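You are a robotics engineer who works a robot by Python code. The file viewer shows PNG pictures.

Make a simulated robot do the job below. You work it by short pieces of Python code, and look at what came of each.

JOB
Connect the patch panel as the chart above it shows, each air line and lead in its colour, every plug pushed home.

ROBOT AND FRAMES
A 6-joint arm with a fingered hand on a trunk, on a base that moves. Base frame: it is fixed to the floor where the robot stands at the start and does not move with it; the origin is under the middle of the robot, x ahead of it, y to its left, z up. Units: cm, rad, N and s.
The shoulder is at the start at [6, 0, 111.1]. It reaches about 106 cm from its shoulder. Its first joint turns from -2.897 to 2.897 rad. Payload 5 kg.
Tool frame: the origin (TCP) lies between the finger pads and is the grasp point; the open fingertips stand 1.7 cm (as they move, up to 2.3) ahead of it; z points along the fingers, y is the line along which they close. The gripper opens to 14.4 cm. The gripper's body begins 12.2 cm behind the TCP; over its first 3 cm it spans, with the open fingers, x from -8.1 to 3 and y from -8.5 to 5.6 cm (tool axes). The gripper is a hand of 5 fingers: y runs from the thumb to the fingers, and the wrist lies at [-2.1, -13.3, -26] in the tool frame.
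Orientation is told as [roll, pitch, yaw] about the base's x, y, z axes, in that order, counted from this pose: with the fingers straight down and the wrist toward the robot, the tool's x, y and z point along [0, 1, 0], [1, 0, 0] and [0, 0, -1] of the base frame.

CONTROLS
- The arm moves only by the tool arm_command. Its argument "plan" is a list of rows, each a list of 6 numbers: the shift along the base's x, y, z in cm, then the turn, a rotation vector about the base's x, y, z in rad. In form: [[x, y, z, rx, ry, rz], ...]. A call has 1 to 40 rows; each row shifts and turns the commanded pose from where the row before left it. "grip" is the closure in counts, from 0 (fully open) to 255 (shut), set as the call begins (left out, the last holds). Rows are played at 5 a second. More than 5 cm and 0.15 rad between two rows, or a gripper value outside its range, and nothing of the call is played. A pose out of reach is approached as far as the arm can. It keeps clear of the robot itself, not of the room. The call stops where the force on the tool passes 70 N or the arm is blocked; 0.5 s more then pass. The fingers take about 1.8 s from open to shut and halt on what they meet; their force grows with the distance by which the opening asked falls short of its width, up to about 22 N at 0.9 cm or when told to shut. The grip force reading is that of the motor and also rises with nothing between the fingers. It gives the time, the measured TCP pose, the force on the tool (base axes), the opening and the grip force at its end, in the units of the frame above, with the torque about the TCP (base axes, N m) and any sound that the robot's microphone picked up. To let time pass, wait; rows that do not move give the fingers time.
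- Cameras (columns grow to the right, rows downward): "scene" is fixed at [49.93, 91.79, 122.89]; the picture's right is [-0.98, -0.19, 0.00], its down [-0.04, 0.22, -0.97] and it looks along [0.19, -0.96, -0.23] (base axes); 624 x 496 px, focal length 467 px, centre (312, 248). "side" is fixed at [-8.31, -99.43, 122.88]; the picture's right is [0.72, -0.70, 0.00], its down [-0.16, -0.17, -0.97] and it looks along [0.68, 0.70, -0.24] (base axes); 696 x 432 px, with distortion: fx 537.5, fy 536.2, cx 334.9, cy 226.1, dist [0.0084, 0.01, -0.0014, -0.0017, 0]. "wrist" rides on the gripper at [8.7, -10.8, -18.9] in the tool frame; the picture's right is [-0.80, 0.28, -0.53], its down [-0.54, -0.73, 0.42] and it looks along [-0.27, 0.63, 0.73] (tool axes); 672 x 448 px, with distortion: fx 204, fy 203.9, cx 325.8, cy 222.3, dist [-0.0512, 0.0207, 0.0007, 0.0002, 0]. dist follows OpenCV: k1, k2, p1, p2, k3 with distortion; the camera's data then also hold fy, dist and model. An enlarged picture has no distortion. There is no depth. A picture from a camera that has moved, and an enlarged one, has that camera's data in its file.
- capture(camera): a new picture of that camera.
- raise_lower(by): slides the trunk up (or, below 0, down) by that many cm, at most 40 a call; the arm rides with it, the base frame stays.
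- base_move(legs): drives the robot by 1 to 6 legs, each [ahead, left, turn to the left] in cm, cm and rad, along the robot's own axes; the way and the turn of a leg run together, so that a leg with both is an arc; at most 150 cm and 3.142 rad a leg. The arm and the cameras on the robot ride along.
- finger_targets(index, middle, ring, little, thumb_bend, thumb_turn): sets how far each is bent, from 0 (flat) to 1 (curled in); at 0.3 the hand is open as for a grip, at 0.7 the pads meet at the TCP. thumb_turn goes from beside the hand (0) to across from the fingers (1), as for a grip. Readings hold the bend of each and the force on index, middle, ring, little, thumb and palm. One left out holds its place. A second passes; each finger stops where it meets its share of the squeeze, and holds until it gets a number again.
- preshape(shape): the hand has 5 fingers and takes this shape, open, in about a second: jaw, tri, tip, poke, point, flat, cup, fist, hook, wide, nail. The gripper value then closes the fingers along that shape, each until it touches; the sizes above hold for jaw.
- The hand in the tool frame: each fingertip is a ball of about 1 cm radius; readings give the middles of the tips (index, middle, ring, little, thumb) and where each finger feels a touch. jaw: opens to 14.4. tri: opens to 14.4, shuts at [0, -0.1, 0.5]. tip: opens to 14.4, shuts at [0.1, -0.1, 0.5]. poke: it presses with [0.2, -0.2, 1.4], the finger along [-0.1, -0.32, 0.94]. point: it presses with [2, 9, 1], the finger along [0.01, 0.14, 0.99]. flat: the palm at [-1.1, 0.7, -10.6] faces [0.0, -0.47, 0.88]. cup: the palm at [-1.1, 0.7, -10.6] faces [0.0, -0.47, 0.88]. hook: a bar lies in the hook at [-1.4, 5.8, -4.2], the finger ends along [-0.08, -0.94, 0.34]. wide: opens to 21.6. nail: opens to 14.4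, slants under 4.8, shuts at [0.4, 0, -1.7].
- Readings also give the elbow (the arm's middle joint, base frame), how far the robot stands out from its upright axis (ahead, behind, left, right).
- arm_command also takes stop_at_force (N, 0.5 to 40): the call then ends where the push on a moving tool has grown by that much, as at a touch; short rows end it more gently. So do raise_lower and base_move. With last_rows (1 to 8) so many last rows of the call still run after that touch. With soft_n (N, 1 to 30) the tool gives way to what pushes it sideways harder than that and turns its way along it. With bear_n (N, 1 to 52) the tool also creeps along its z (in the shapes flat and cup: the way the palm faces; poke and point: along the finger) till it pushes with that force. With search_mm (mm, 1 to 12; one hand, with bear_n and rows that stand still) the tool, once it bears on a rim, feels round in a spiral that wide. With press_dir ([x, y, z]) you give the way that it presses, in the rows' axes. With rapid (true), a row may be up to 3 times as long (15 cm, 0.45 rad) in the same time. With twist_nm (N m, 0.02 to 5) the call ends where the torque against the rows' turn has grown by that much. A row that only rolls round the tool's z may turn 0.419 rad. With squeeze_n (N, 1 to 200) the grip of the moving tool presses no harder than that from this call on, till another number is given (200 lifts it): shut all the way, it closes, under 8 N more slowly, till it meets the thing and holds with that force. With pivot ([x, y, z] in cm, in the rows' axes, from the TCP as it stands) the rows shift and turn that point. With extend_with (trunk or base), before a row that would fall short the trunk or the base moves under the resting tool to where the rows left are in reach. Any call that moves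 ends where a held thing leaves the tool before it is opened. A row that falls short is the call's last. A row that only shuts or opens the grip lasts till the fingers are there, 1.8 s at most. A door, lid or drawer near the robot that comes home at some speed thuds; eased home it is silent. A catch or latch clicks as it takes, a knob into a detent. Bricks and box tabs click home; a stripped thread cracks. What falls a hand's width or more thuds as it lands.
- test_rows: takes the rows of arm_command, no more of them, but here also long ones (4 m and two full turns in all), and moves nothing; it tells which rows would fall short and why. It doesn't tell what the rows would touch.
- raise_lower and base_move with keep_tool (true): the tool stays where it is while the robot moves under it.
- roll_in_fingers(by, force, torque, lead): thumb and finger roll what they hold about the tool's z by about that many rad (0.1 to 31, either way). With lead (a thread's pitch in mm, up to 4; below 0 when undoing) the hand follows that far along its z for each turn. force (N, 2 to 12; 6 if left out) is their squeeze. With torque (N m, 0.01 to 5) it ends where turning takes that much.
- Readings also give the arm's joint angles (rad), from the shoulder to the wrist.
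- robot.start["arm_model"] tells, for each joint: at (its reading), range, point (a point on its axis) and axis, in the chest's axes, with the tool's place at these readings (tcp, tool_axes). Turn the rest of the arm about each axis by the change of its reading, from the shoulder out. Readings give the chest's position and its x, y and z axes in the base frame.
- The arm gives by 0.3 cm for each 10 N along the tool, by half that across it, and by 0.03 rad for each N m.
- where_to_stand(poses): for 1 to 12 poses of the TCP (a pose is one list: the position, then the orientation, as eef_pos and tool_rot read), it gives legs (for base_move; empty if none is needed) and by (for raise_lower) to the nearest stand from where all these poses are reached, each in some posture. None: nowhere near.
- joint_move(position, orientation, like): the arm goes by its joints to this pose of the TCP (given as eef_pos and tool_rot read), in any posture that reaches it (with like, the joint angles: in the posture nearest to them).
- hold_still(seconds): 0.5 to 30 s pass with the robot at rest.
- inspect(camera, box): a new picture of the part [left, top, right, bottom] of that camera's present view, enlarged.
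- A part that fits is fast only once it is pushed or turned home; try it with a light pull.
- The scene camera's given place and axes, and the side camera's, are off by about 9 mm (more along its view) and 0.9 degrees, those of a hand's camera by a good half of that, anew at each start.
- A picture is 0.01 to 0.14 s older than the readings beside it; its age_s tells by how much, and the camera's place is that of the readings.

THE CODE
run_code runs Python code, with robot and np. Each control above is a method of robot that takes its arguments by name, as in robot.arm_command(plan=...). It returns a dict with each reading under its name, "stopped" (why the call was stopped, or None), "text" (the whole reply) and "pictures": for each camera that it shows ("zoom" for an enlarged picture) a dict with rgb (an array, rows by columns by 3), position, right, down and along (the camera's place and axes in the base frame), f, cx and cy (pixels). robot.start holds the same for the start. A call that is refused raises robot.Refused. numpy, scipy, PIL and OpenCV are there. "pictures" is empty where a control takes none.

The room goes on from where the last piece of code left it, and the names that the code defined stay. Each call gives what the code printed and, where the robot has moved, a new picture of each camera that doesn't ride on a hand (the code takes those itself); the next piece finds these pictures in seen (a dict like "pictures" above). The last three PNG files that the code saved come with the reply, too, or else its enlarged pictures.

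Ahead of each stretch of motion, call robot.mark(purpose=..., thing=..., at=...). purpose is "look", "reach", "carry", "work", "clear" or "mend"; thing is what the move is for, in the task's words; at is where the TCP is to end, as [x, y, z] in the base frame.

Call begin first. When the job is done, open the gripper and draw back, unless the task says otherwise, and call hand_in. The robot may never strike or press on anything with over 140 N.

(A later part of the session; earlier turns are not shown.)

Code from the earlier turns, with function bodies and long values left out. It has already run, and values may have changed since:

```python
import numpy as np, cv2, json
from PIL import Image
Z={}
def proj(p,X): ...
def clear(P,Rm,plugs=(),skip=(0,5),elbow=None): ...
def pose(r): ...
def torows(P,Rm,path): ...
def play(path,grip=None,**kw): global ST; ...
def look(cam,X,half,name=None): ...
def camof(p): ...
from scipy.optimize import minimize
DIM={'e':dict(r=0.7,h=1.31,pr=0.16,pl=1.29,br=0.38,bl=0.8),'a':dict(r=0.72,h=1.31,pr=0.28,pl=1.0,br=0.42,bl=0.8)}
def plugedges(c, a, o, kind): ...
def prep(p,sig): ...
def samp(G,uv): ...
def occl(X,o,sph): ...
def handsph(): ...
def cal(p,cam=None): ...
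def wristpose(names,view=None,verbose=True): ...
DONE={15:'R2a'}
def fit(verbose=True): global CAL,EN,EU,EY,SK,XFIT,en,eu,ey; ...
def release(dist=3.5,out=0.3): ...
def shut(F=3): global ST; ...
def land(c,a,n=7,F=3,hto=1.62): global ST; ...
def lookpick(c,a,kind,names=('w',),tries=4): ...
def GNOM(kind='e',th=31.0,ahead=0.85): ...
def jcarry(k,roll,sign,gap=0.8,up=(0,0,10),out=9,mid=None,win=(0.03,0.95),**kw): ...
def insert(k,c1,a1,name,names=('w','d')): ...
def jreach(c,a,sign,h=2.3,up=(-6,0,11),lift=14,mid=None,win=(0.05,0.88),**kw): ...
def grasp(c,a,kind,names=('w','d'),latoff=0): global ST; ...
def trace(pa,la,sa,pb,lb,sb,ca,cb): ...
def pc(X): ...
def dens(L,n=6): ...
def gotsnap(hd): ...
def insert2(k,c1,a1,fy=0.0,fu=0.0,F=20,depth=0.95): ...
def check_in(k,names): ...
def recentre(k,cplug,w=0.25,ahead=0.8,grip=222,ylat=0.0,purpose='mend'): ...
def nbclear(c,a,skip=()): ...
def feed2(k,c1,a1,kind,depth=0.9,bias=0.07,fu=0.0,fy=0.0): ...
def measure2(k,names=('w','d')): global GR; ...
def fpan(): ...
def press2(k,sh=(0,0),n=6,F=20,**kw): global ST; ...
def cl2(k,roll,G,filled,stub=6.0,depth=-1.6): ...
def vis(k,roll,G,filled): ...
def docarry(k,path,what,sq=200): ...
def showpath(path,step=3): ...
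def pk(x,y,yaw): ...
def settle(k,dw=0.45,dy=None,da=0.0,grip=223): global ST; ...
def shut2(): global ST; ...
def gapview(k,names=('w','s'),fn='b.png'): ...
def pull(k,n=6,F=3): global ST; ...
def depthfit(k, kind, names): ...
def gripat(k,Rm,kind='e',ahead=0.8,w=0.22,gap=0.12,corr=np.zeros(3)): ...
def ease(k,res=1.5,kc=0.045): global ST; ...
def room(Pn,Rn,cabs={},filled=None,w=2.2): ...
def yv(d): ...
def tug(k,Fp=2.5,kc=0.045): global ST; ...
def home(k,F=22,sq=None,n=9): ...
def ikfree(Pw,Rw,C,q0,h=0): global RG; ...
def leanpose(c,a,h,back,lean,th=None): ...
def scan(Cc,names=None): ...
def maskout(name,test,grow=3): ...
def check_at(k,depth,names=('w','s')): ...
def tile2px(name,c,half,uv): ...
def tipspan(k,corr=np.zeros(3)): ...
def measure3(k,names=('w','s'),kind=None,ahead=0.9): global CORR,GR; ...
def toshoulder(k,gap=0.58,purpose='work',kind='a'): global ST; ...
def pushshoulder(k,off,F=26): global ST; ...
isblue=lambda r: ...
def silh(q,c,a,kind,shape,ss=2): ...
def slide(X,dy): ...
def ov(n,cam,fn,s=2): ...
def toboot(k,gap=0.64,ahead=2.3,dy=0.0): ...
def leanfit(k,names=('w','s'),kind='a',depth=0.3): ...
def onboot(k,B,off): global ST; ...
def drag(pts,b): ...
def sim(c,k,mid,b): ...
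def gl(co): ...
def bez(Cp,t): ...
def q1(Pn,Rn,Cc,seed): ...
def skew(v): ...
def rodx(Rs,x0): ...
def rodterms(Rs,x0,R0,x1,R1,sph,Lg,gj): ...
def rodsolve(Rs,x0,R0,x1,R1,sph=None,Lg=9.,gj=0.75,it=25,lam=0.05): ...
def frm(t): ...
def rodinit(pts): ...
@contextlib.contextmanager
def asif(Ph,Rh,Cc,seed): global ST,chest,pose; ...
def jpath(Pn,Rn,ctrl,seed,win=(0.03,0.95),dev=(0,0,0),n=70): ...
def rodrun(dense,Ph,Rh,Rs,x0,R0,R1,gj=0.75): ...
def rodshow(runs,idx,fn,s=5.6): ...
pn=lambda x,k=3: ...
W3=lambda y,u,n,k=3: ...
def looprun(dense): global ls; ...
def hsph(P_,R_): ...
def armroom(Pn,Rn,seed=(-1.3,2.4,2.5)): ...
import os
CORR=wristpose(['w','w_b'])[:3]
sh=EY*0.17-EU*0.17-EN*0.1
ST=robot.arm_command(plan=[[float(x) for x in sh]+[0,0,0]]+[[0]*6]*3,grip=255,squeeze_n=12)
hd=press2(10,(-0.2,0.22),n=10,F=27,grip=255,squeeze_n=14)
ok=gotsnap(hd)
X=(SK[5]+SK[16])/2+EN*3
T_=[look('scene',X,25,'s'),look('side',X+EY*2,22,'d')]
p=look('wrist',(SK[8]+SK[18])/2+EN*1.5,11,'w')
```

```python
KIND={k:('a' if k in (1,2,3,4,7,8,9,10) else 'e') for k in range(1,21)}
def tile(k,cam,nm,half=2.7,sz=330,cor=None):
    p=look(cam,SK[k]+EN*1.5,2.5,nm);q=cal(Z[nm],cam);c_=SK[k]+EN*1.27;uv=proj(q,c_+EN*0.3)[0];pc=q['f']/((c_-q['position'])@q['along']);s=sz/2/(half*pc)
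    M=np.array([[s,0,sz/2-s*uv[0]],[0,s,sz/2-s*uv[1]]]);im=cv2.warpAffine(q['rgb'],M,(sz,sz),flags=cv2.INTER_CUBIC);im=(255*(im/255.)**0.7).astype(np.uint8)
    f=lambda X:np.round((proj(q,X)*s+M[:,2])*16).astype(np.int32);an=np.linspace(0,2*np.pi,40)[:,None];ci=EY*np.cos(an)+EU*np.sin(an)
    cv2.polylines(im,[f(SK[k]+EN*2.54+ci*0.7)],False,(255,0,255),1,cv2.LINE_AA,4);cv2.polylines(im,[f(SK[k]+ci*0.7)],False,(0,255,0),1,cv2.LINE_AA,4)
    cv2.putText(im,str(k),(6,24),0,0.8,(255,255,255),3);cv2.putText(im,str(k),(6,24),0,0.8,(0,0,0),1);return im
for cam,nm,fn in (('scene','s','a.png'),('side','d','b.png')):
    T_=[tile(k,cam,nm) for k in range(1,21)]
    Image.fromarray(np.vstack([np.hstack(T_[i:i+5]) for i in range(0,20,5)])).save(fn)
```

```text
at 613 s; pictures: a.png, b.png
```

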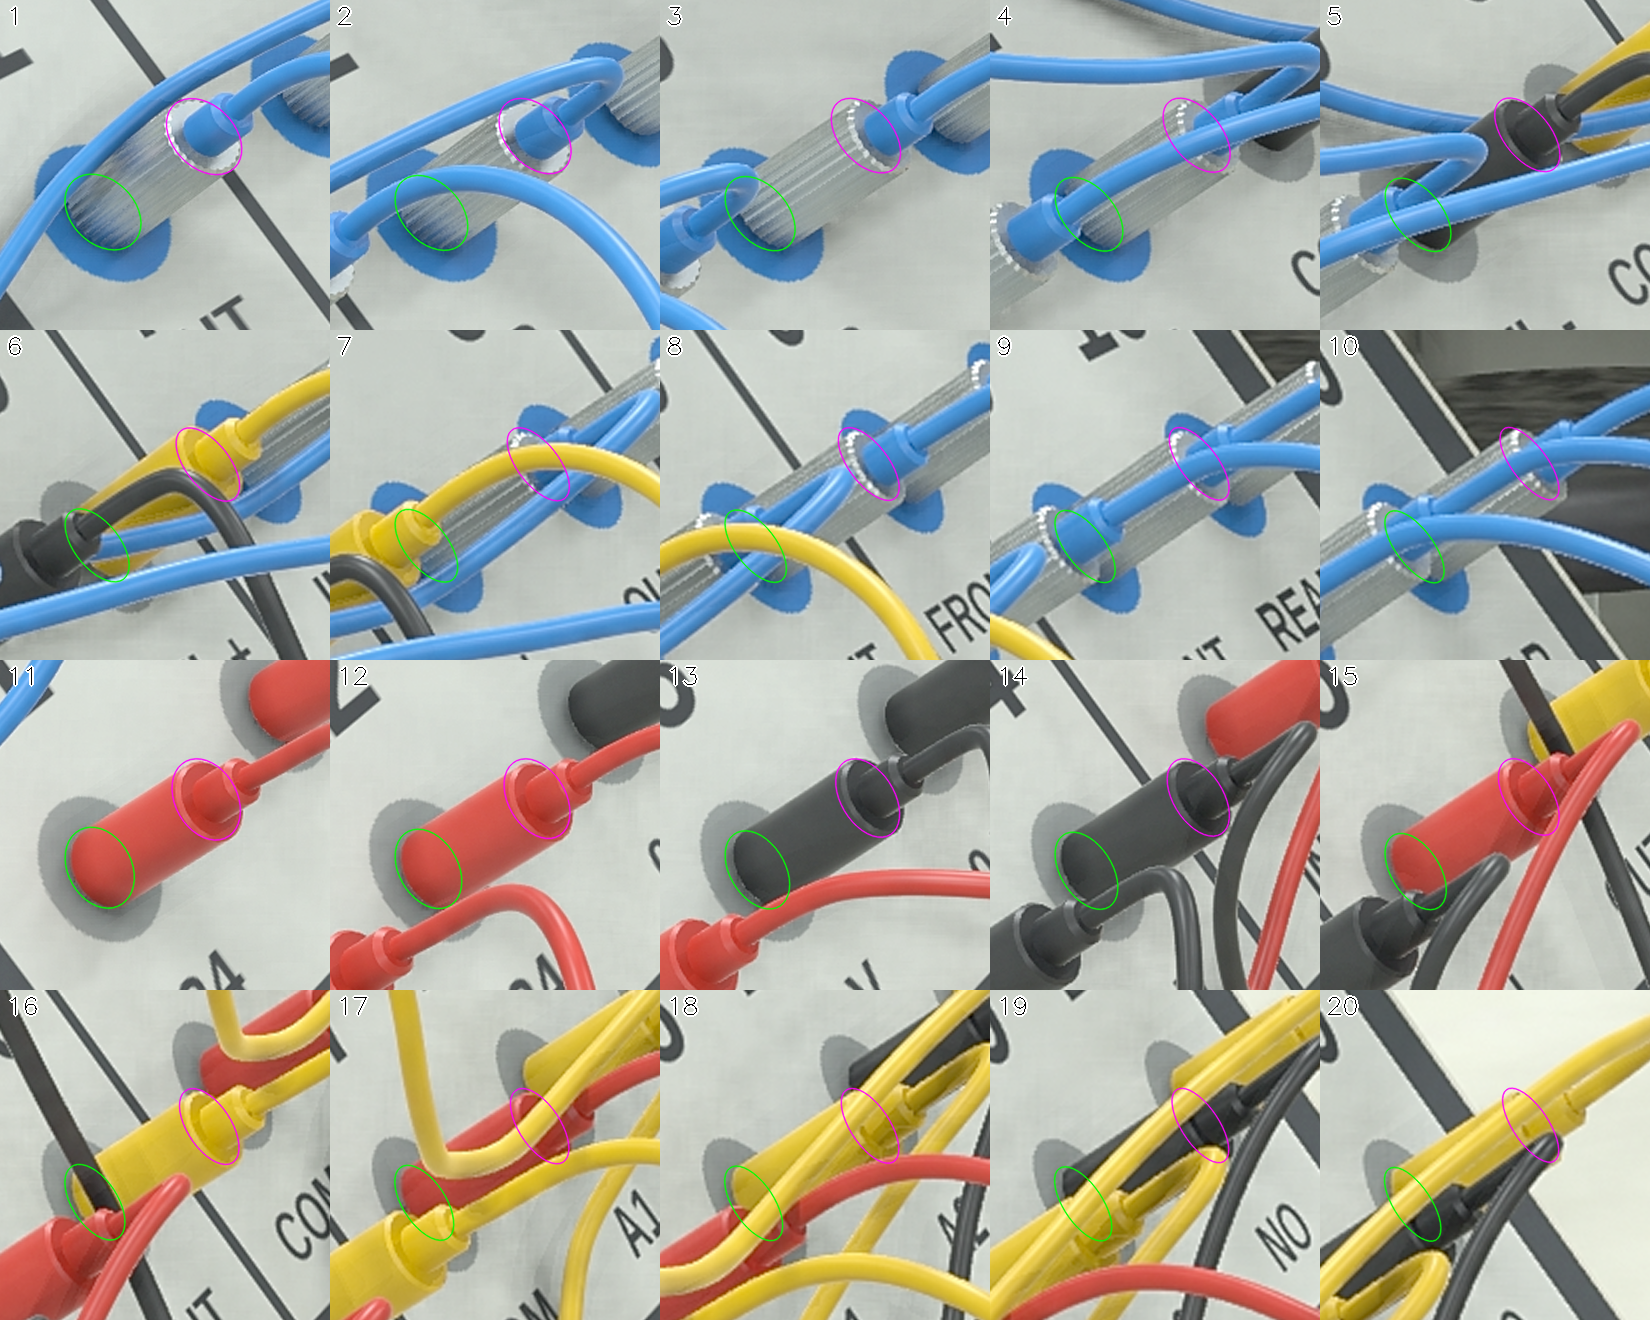

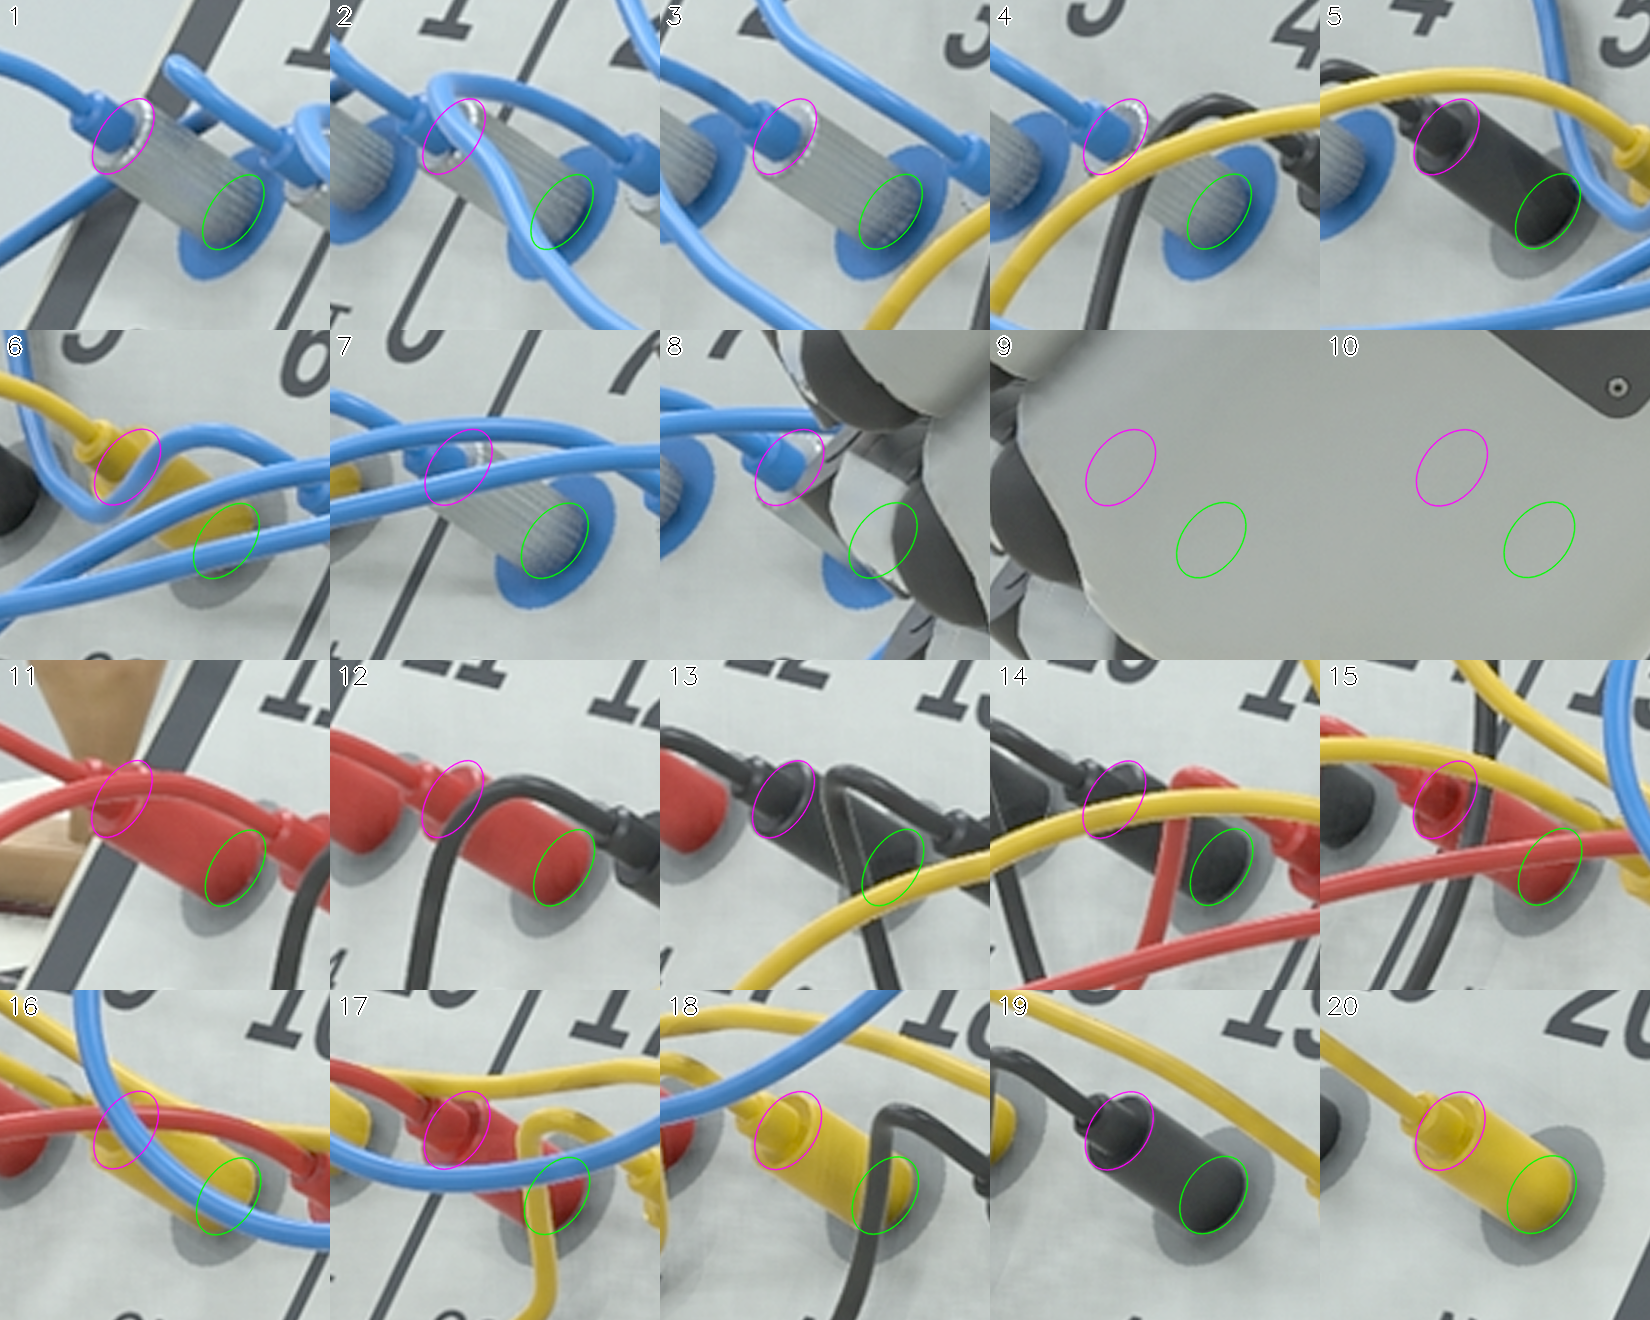

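```python
def seatfit(k,names):
    kind=KIND[k];D=DIM[kind];Q=[cal(Z[n],camof(Z[n])) for n in names];sph=handsph();GG=[[prep(q,s) for q in Q] for s in (2.0,1.1)]
    def un(x):
        b=EN+EY*x[1]/3.0+EU*x[2]/3.0;b/=np.linalg.norm(b);return SK[k]-EN*0.3+b*(D['h']+0.3+x[0]),-b
    def score(x,Gs):
        cc,aa=un(x);tot=0
        for q,G_ in zip(Q,Gs):
            Ls=[l_ for l_ in plugedges(cc,aa,q['position'],kind) if (l_.mean(0)-SK[k])@EN>-0.15];X=np.vstack(Ls);uv=proj(q,X);i=0;N=[]
            for l_ in Ls: N.append(np.gradient(uv[i:i+len(l_)],axis=0));i+=len(l_)
            N=np.vstack(N);N/=np.linalg.norm(N,axis=1)[:,None]+1e-9
            g=np.tanh(np.linalg.norm(samp(G_[0],uv)*N[:,1:]-samp(G_[1],uv)*N[:,:1],axis=1)/2.0);vis=~occl(X,q['position'],sph);tot+=(g*vis).sum()+0.3*(~vis).sum()
        return -tot
    res=[]
    for g0 in (0,0.08,0.16):
        x=np.array([g0,0,0.])
        for s,Gs in zip((2,1.1),GG):
            r=minimize(score,x,args=(Gs,),method='Nelder-Mead',options=dict(initial_simplex=np.vstack([x,x+np.eye(3)*0.03*s]),xatol=0.003,fatol=0.02,maxfev=120));x=r.x
        res.append((r.fun,x))
    res.sort(key=lambda r:r[0]);return [r[1].round(2).tolist() for r in res[:2]],round(-res[0][0])
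look('wrist',SK[9],7,'w_a');look('wrist',SK[19],7,'w_b');look('wrist',SK[17],9,'w_c');xw=wristpose(['w_a','w_b','w_c'])
for k in range(1,21):
    look('scene',SK[k]+EN*1.5,2.5,'s');look('side',SK[k]+EN*1.5,2.5,'d');print(k,*seatfit(k,('s','d')))
gapview(3,('s',),'t3.png');gapview(4,('s',),'t4.png');Image.fromarray(np.hstack([np.array(Image.open(f_)) for f_ in ('t3.png','t4.png')])).save('a.png');os.remove('t3.png');os.remove('t4.png')
```

```text
wrist rings [8, 9, 10, 15, 16, 17, 17, 18, 19, 20, 10, 15, 16, 17, 18, 19] corr [ 0.175  0.057  0.097 -0.002  0.002  0.   ] res 0.023250966485280244
1 [[-0.05, 0.07, 0.01], [0.09, 0.04, 0.02]] 56
2 [[0.1, 0.1, -0.04], [0.09, 0.1, -0.03]] 48
3 [[0.14, -0.22, -0.14], [0.14, -0.22, -0.14]] 45
4 [[0.18, -0.01, -0.15], [0.18, -0.01, -0.14]] 40
5 [[0.02, -0.03, -0.03], [0.01, -0.02, -0.03]] 74
6 [[0.12, 0.05, -0.01], [0.12, 0.05, -0.01]] 58
7 [[0.11, 0.09, -0.13], [0.11, 0.09, -0.13]] 46
8 [[0.05, -0.1, -0.11], [0.05, -0.1, -0.11]] 50
9 [[-0.03, 0.1, -0.08], [-0.02, 0.12, -0.08]] 47
10 [[-0.01, -0.92, -0.09], [0.08, -0.17, -0.12]] 49
11 [[0.06, 0.04, -0.04], [0.06, 0.04, -0.04]] 59
12 [[0.03, -0.03, -0.08], [0.03, -0.02, -0.08]] 70
13 [[0.11, -0.0, -0.05], [0.11, 0.0, -0.05]] 71
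14 [[0.04, 0.06, -0.03], [0.04, 0.06, -0.03]] 66
15 [[0.1, -0.16, -0.05], [0.1, -0.16, -0.05]] 55
16 [[0.08, -0.01, -0.07], [0.07, -0.02, -0.07]] 60
17 [[0.05, 0.05, -0.09], [0.05, 0.05, -0.09]] 50
18 [[0.16, -0.09, -0.08], [0.16, -0.09, -0.08]] 56
19 [[0.06, -0.08, -0.07], [0.07, -0.07, -0.07]] 72
20 [[0.06, 0.03, -0.07], [0.06, 0.03, -0.06]] 61
at 613 s; pictures: a.png
```

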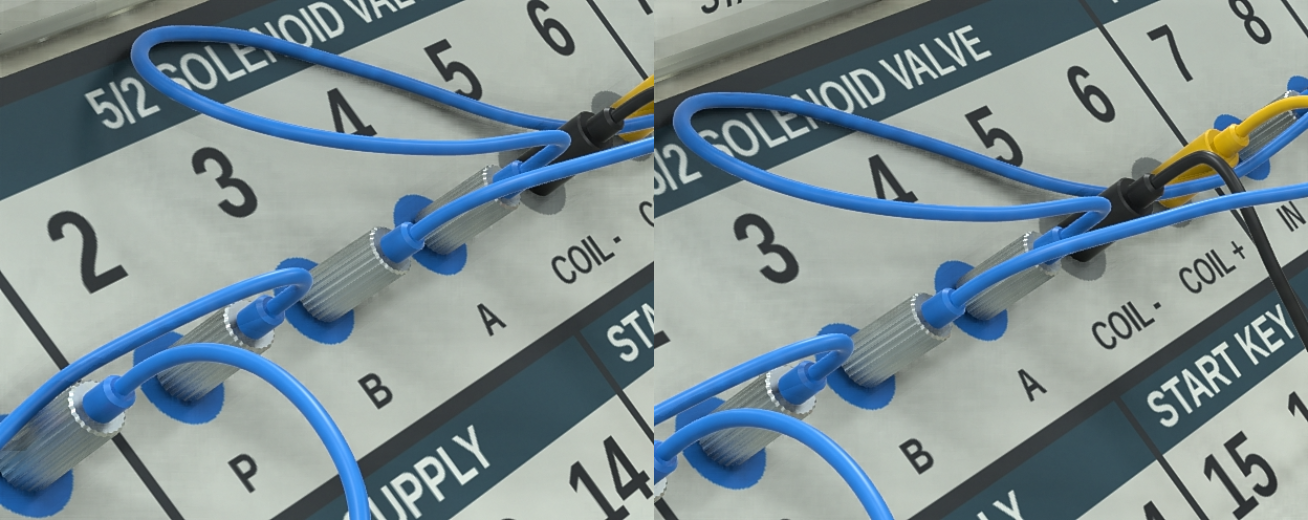

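```python
def wtile(k,half=2.3,sz=400):
    look('wrist',SK[k]+EN*1.0,1.5,'w');q=dict(Z['w']);q0w=Z['w_a']['calq'];q['position'],q['right'],q['down'],q['along']=q0w['position'],q0w['right'],q0w['down'],q0w['along'];Z['w']['calq']=q
    c_=SK[k]+EN*1.27;uv=proj(q,c_)[0];pc=q['f']/((c_-q['position'])@q['along']);s=sz/2/(half*pc)
    M=np.array([[s,0,sz/2-s*uv[0]],[0,s,sz/2-s*uv[1]]]);im=cv2.warpAffine(q['rgb'],M,(sz,sz),flags=cv2.INTER_CUBIC);im=(255*(im/255.)**0.65).astype(np.uint8)
    f=lambda X:np.round((proj(q,X)*s+M[:,2])*16).astype(np.int32);an=np.linspace(0,2*np.pi,40)[:,None];ci=EY*np.cos(an)+EU*np.sin(an)
    cv2.polylines(im,[f(SK[k]+EN*2.54+ci*0.7)],False,(255,0,255),1,cv2.LINE_AA,4);cv2.polylines(im,[f(SK[k]+ci*0.7)],False,(0,255,0),1,cv2.LINE_AA,4);cv2.polylines(im,[f(SK[k]+ci*1.3)],False,(0,255,255),1,cv2.LINE_AA,4)
    cv2.putText(im,str(k),(6,24),0,0.8,(255,255,255),3);cv2.putText(im,str(k),(6,24),0,0.8,(0,0,0),1);return im
print(Z['w_a']['right'],Z['w_b']['right'])
for ks,fn in ((range(1,11),'a.png'),(range(11,21),'b.png')):
    T_=[wtile(k) for k in ks];Image.fromarray(np.vstack([np.hstack(T_[:5]),np.hstack(T_[5:])])).save(fn)
```

```text
[-0.944  0.018  0.33 ] [-0.944  0.018  0.33 ]
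at 613 s; pictures: a.png, b.png
```

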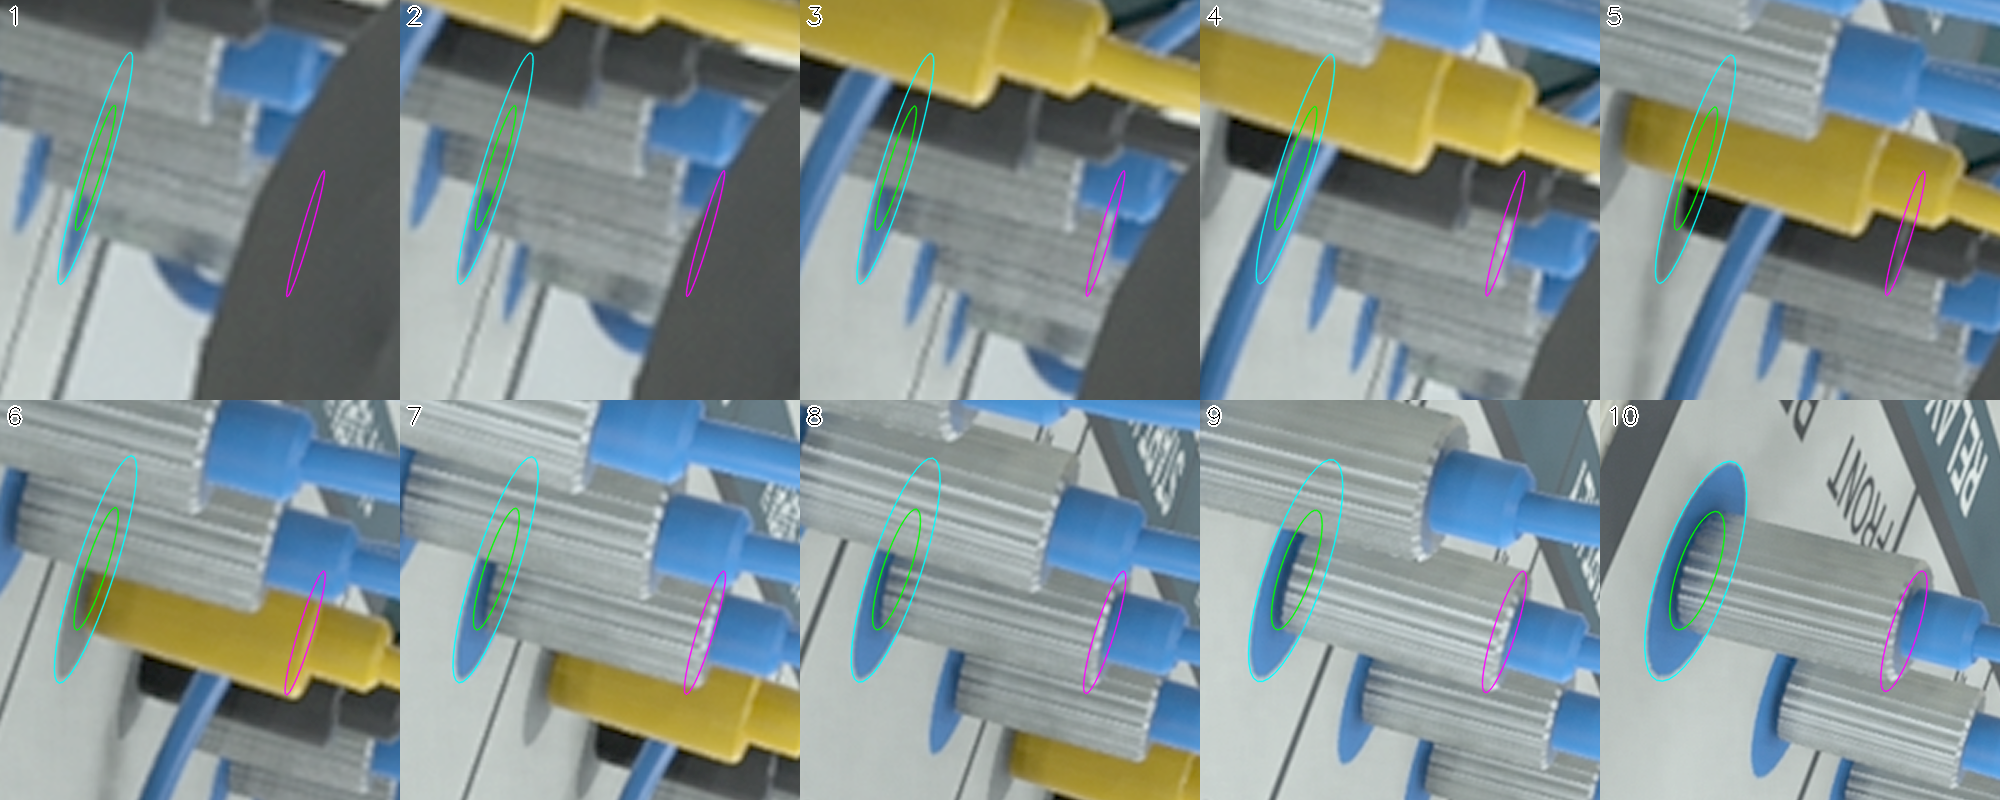

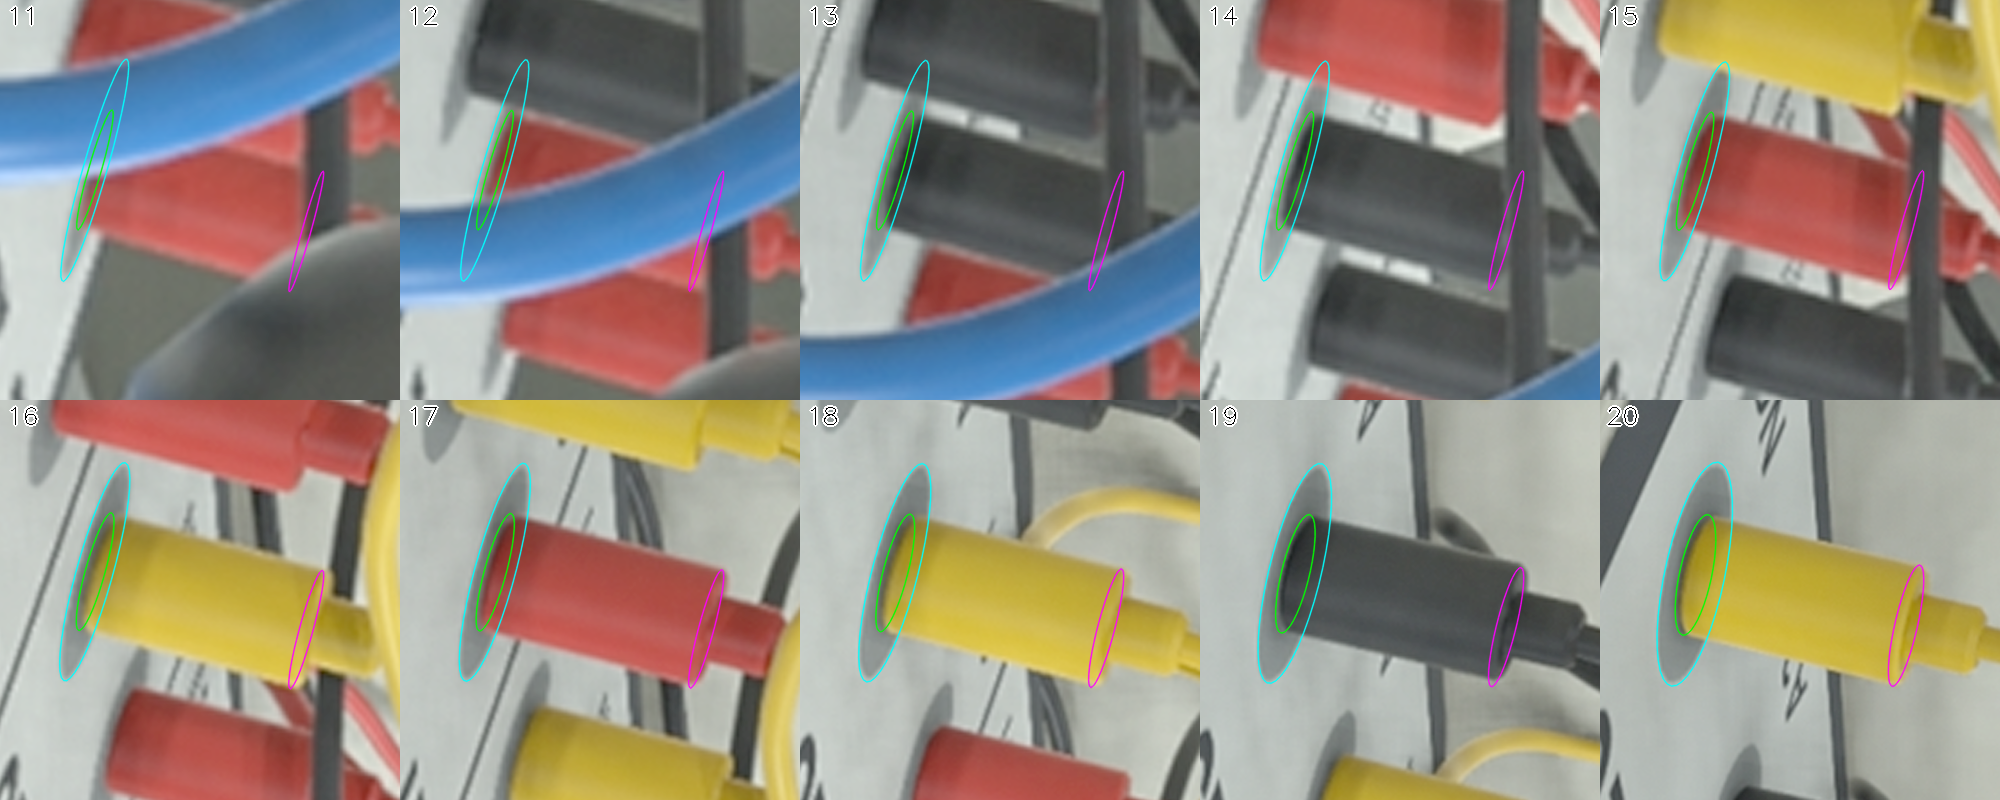

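```python
P,Rm=pose(ST);end=np.array([66,-27,110.])
ctl=[P,P+np.array([-3,-8,1.5]),end+np.array([4,0,-2]),end]
path=[(bez(ctl,t_),Rm) for t_ in (0.05,0.16,0.3,0.44,0.58,0.71,0.83,0.93,0.98,1)]
print(robot.test_rows(plan=torows(P,Rm,path))['text'].split('\n')[0],np.round(np.min([clear(a_,b_,list(DONE)) for a_,b_ in path],0),1))
assert 'every row is in reach' in robot.test_rows(plan=torows(P,Rm,path))['text']
robot.mark(purpose='clear',thing='patch panel',at=[float(x) for x in end])
play(path,grip=0)
def snapall(): return [look(cam,X_,11,'t')['rgb'].astype(float) for cam in ('scene','side') for X_ in ((SK[3]+SK[13])/2,(SK[8]+SK[18])/2)]
A0=snapall();robot.hold_still(seconds=6);A1=snapall()
print([round(float(np.percentile(np.abs(cv2.GaussianBlur(x/x.mean()-y/y.mean(),(0,0),1.5)).max(2),99.9)),3) for x,y in zip(A0,A1)])
X=(SK[5]+SK[16])/2+EN*3+EU*9
T_=[look('scene',X,31,'s'),look('side',X+EY*2,29,'d')]
Image.fromarray(cv2.resize(T_[0]['rgb'],None,fx=2,fy=2)).save('a.png');Image.fromarray(cv2.resize(T_[1]['rgb'],None,fx=2.2,fy=2.2)).save('b.png')
Image.fromarray(np.hstack([tile(k,'side','d') for k in (7,8,9,10)])).save('c.png')
```

```text
every row is in reach [14.4  7.   4.6]
t 615.1 stopped None pos [ 66.11 -26.84 109.98] err [ 0.11  0.16 -0.02] rot err [ 0.    -0.     0.002] F [0.7, 0.3, -0.2] w 13.63 ff [0.0, 0.0, 0.0, 0.0, 0.0, 0.0] q [ 0.74  0.36  1.38 -0.26  2.59  0.81] chest z 96.16
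[0.008, 0.009, 0.014, 0.01]
at 628 s; pictures: scene, side, a.png, b.png, c.png
```

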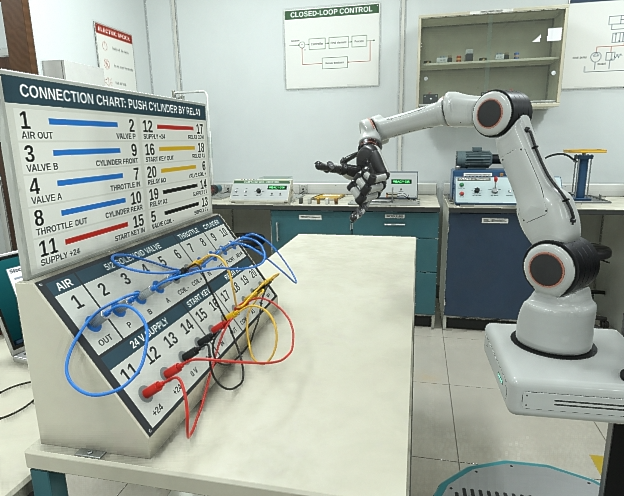

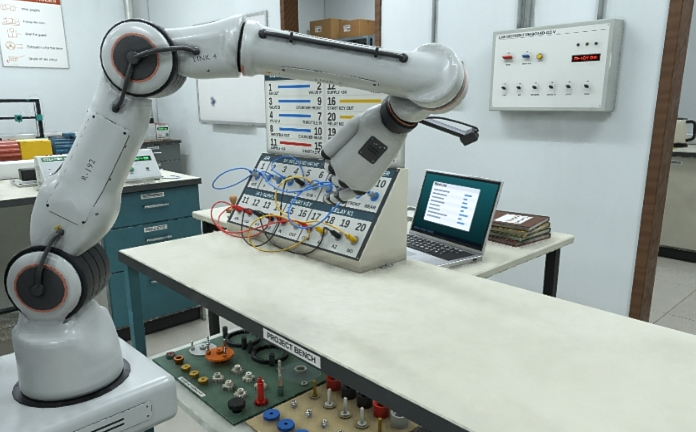

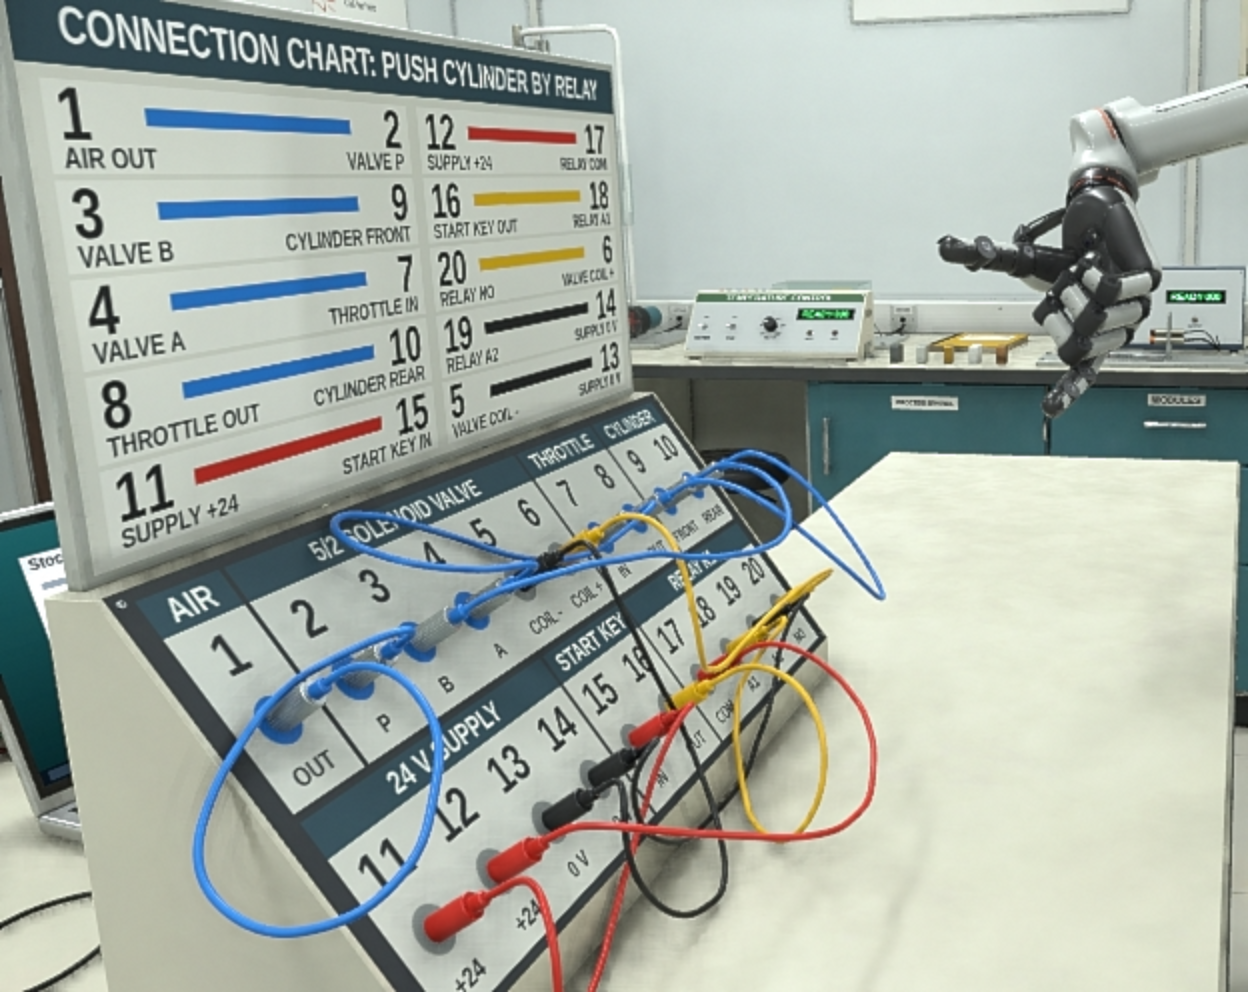

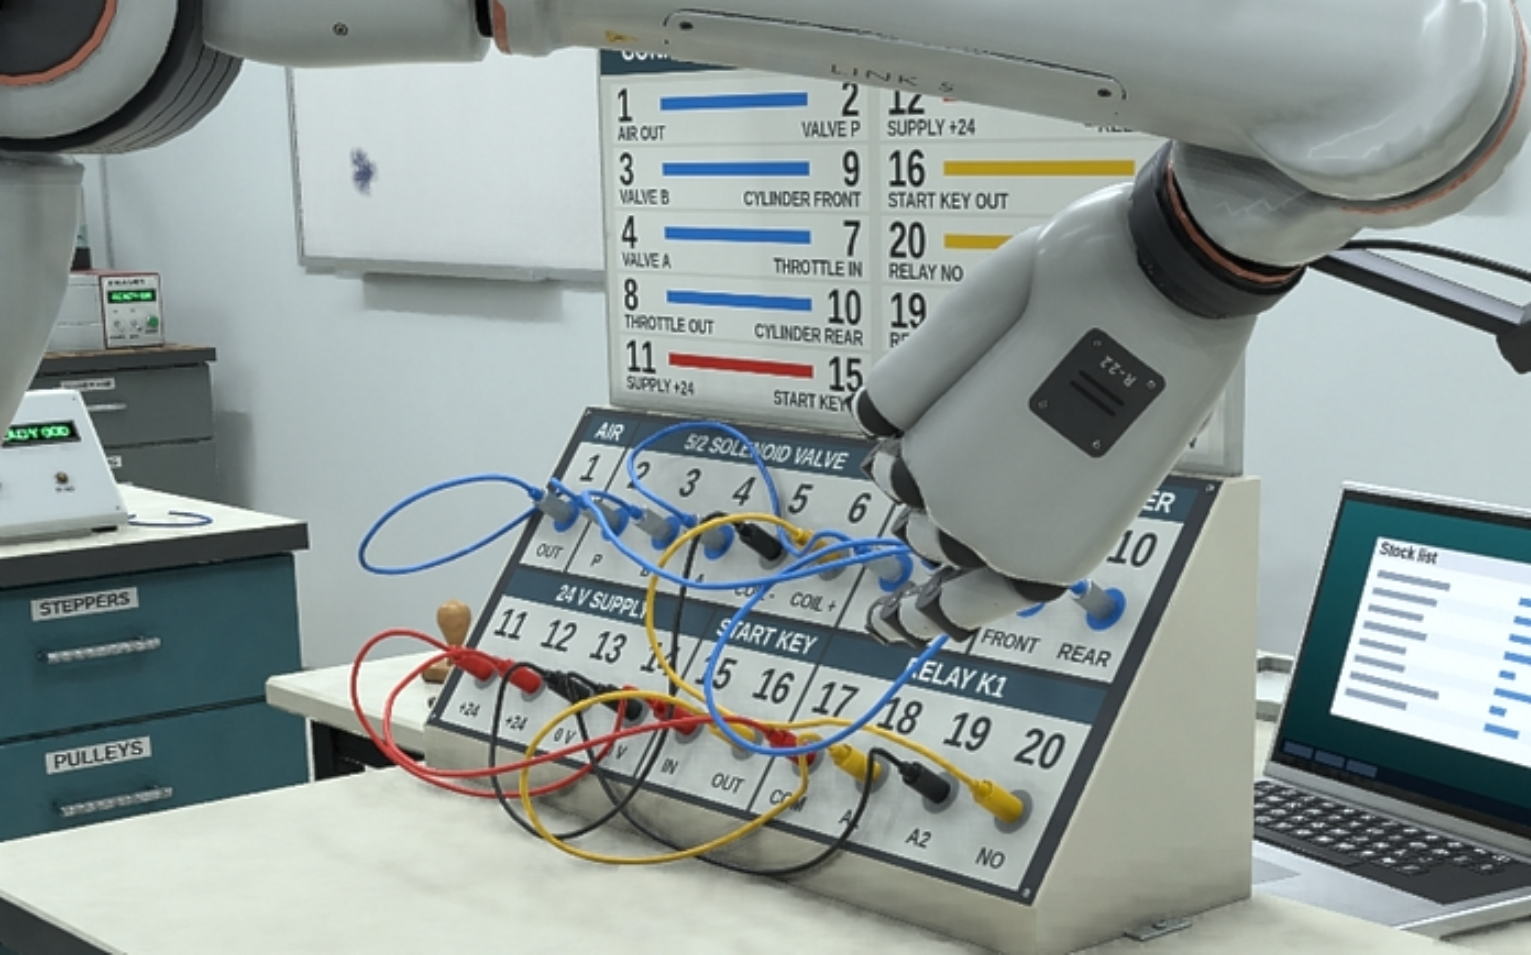

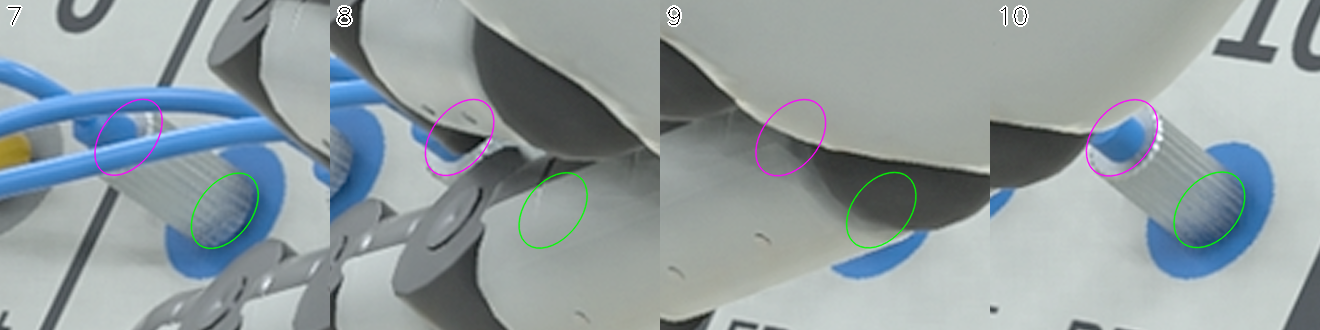

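Request:
hand_in()

```text
Handed in.
```

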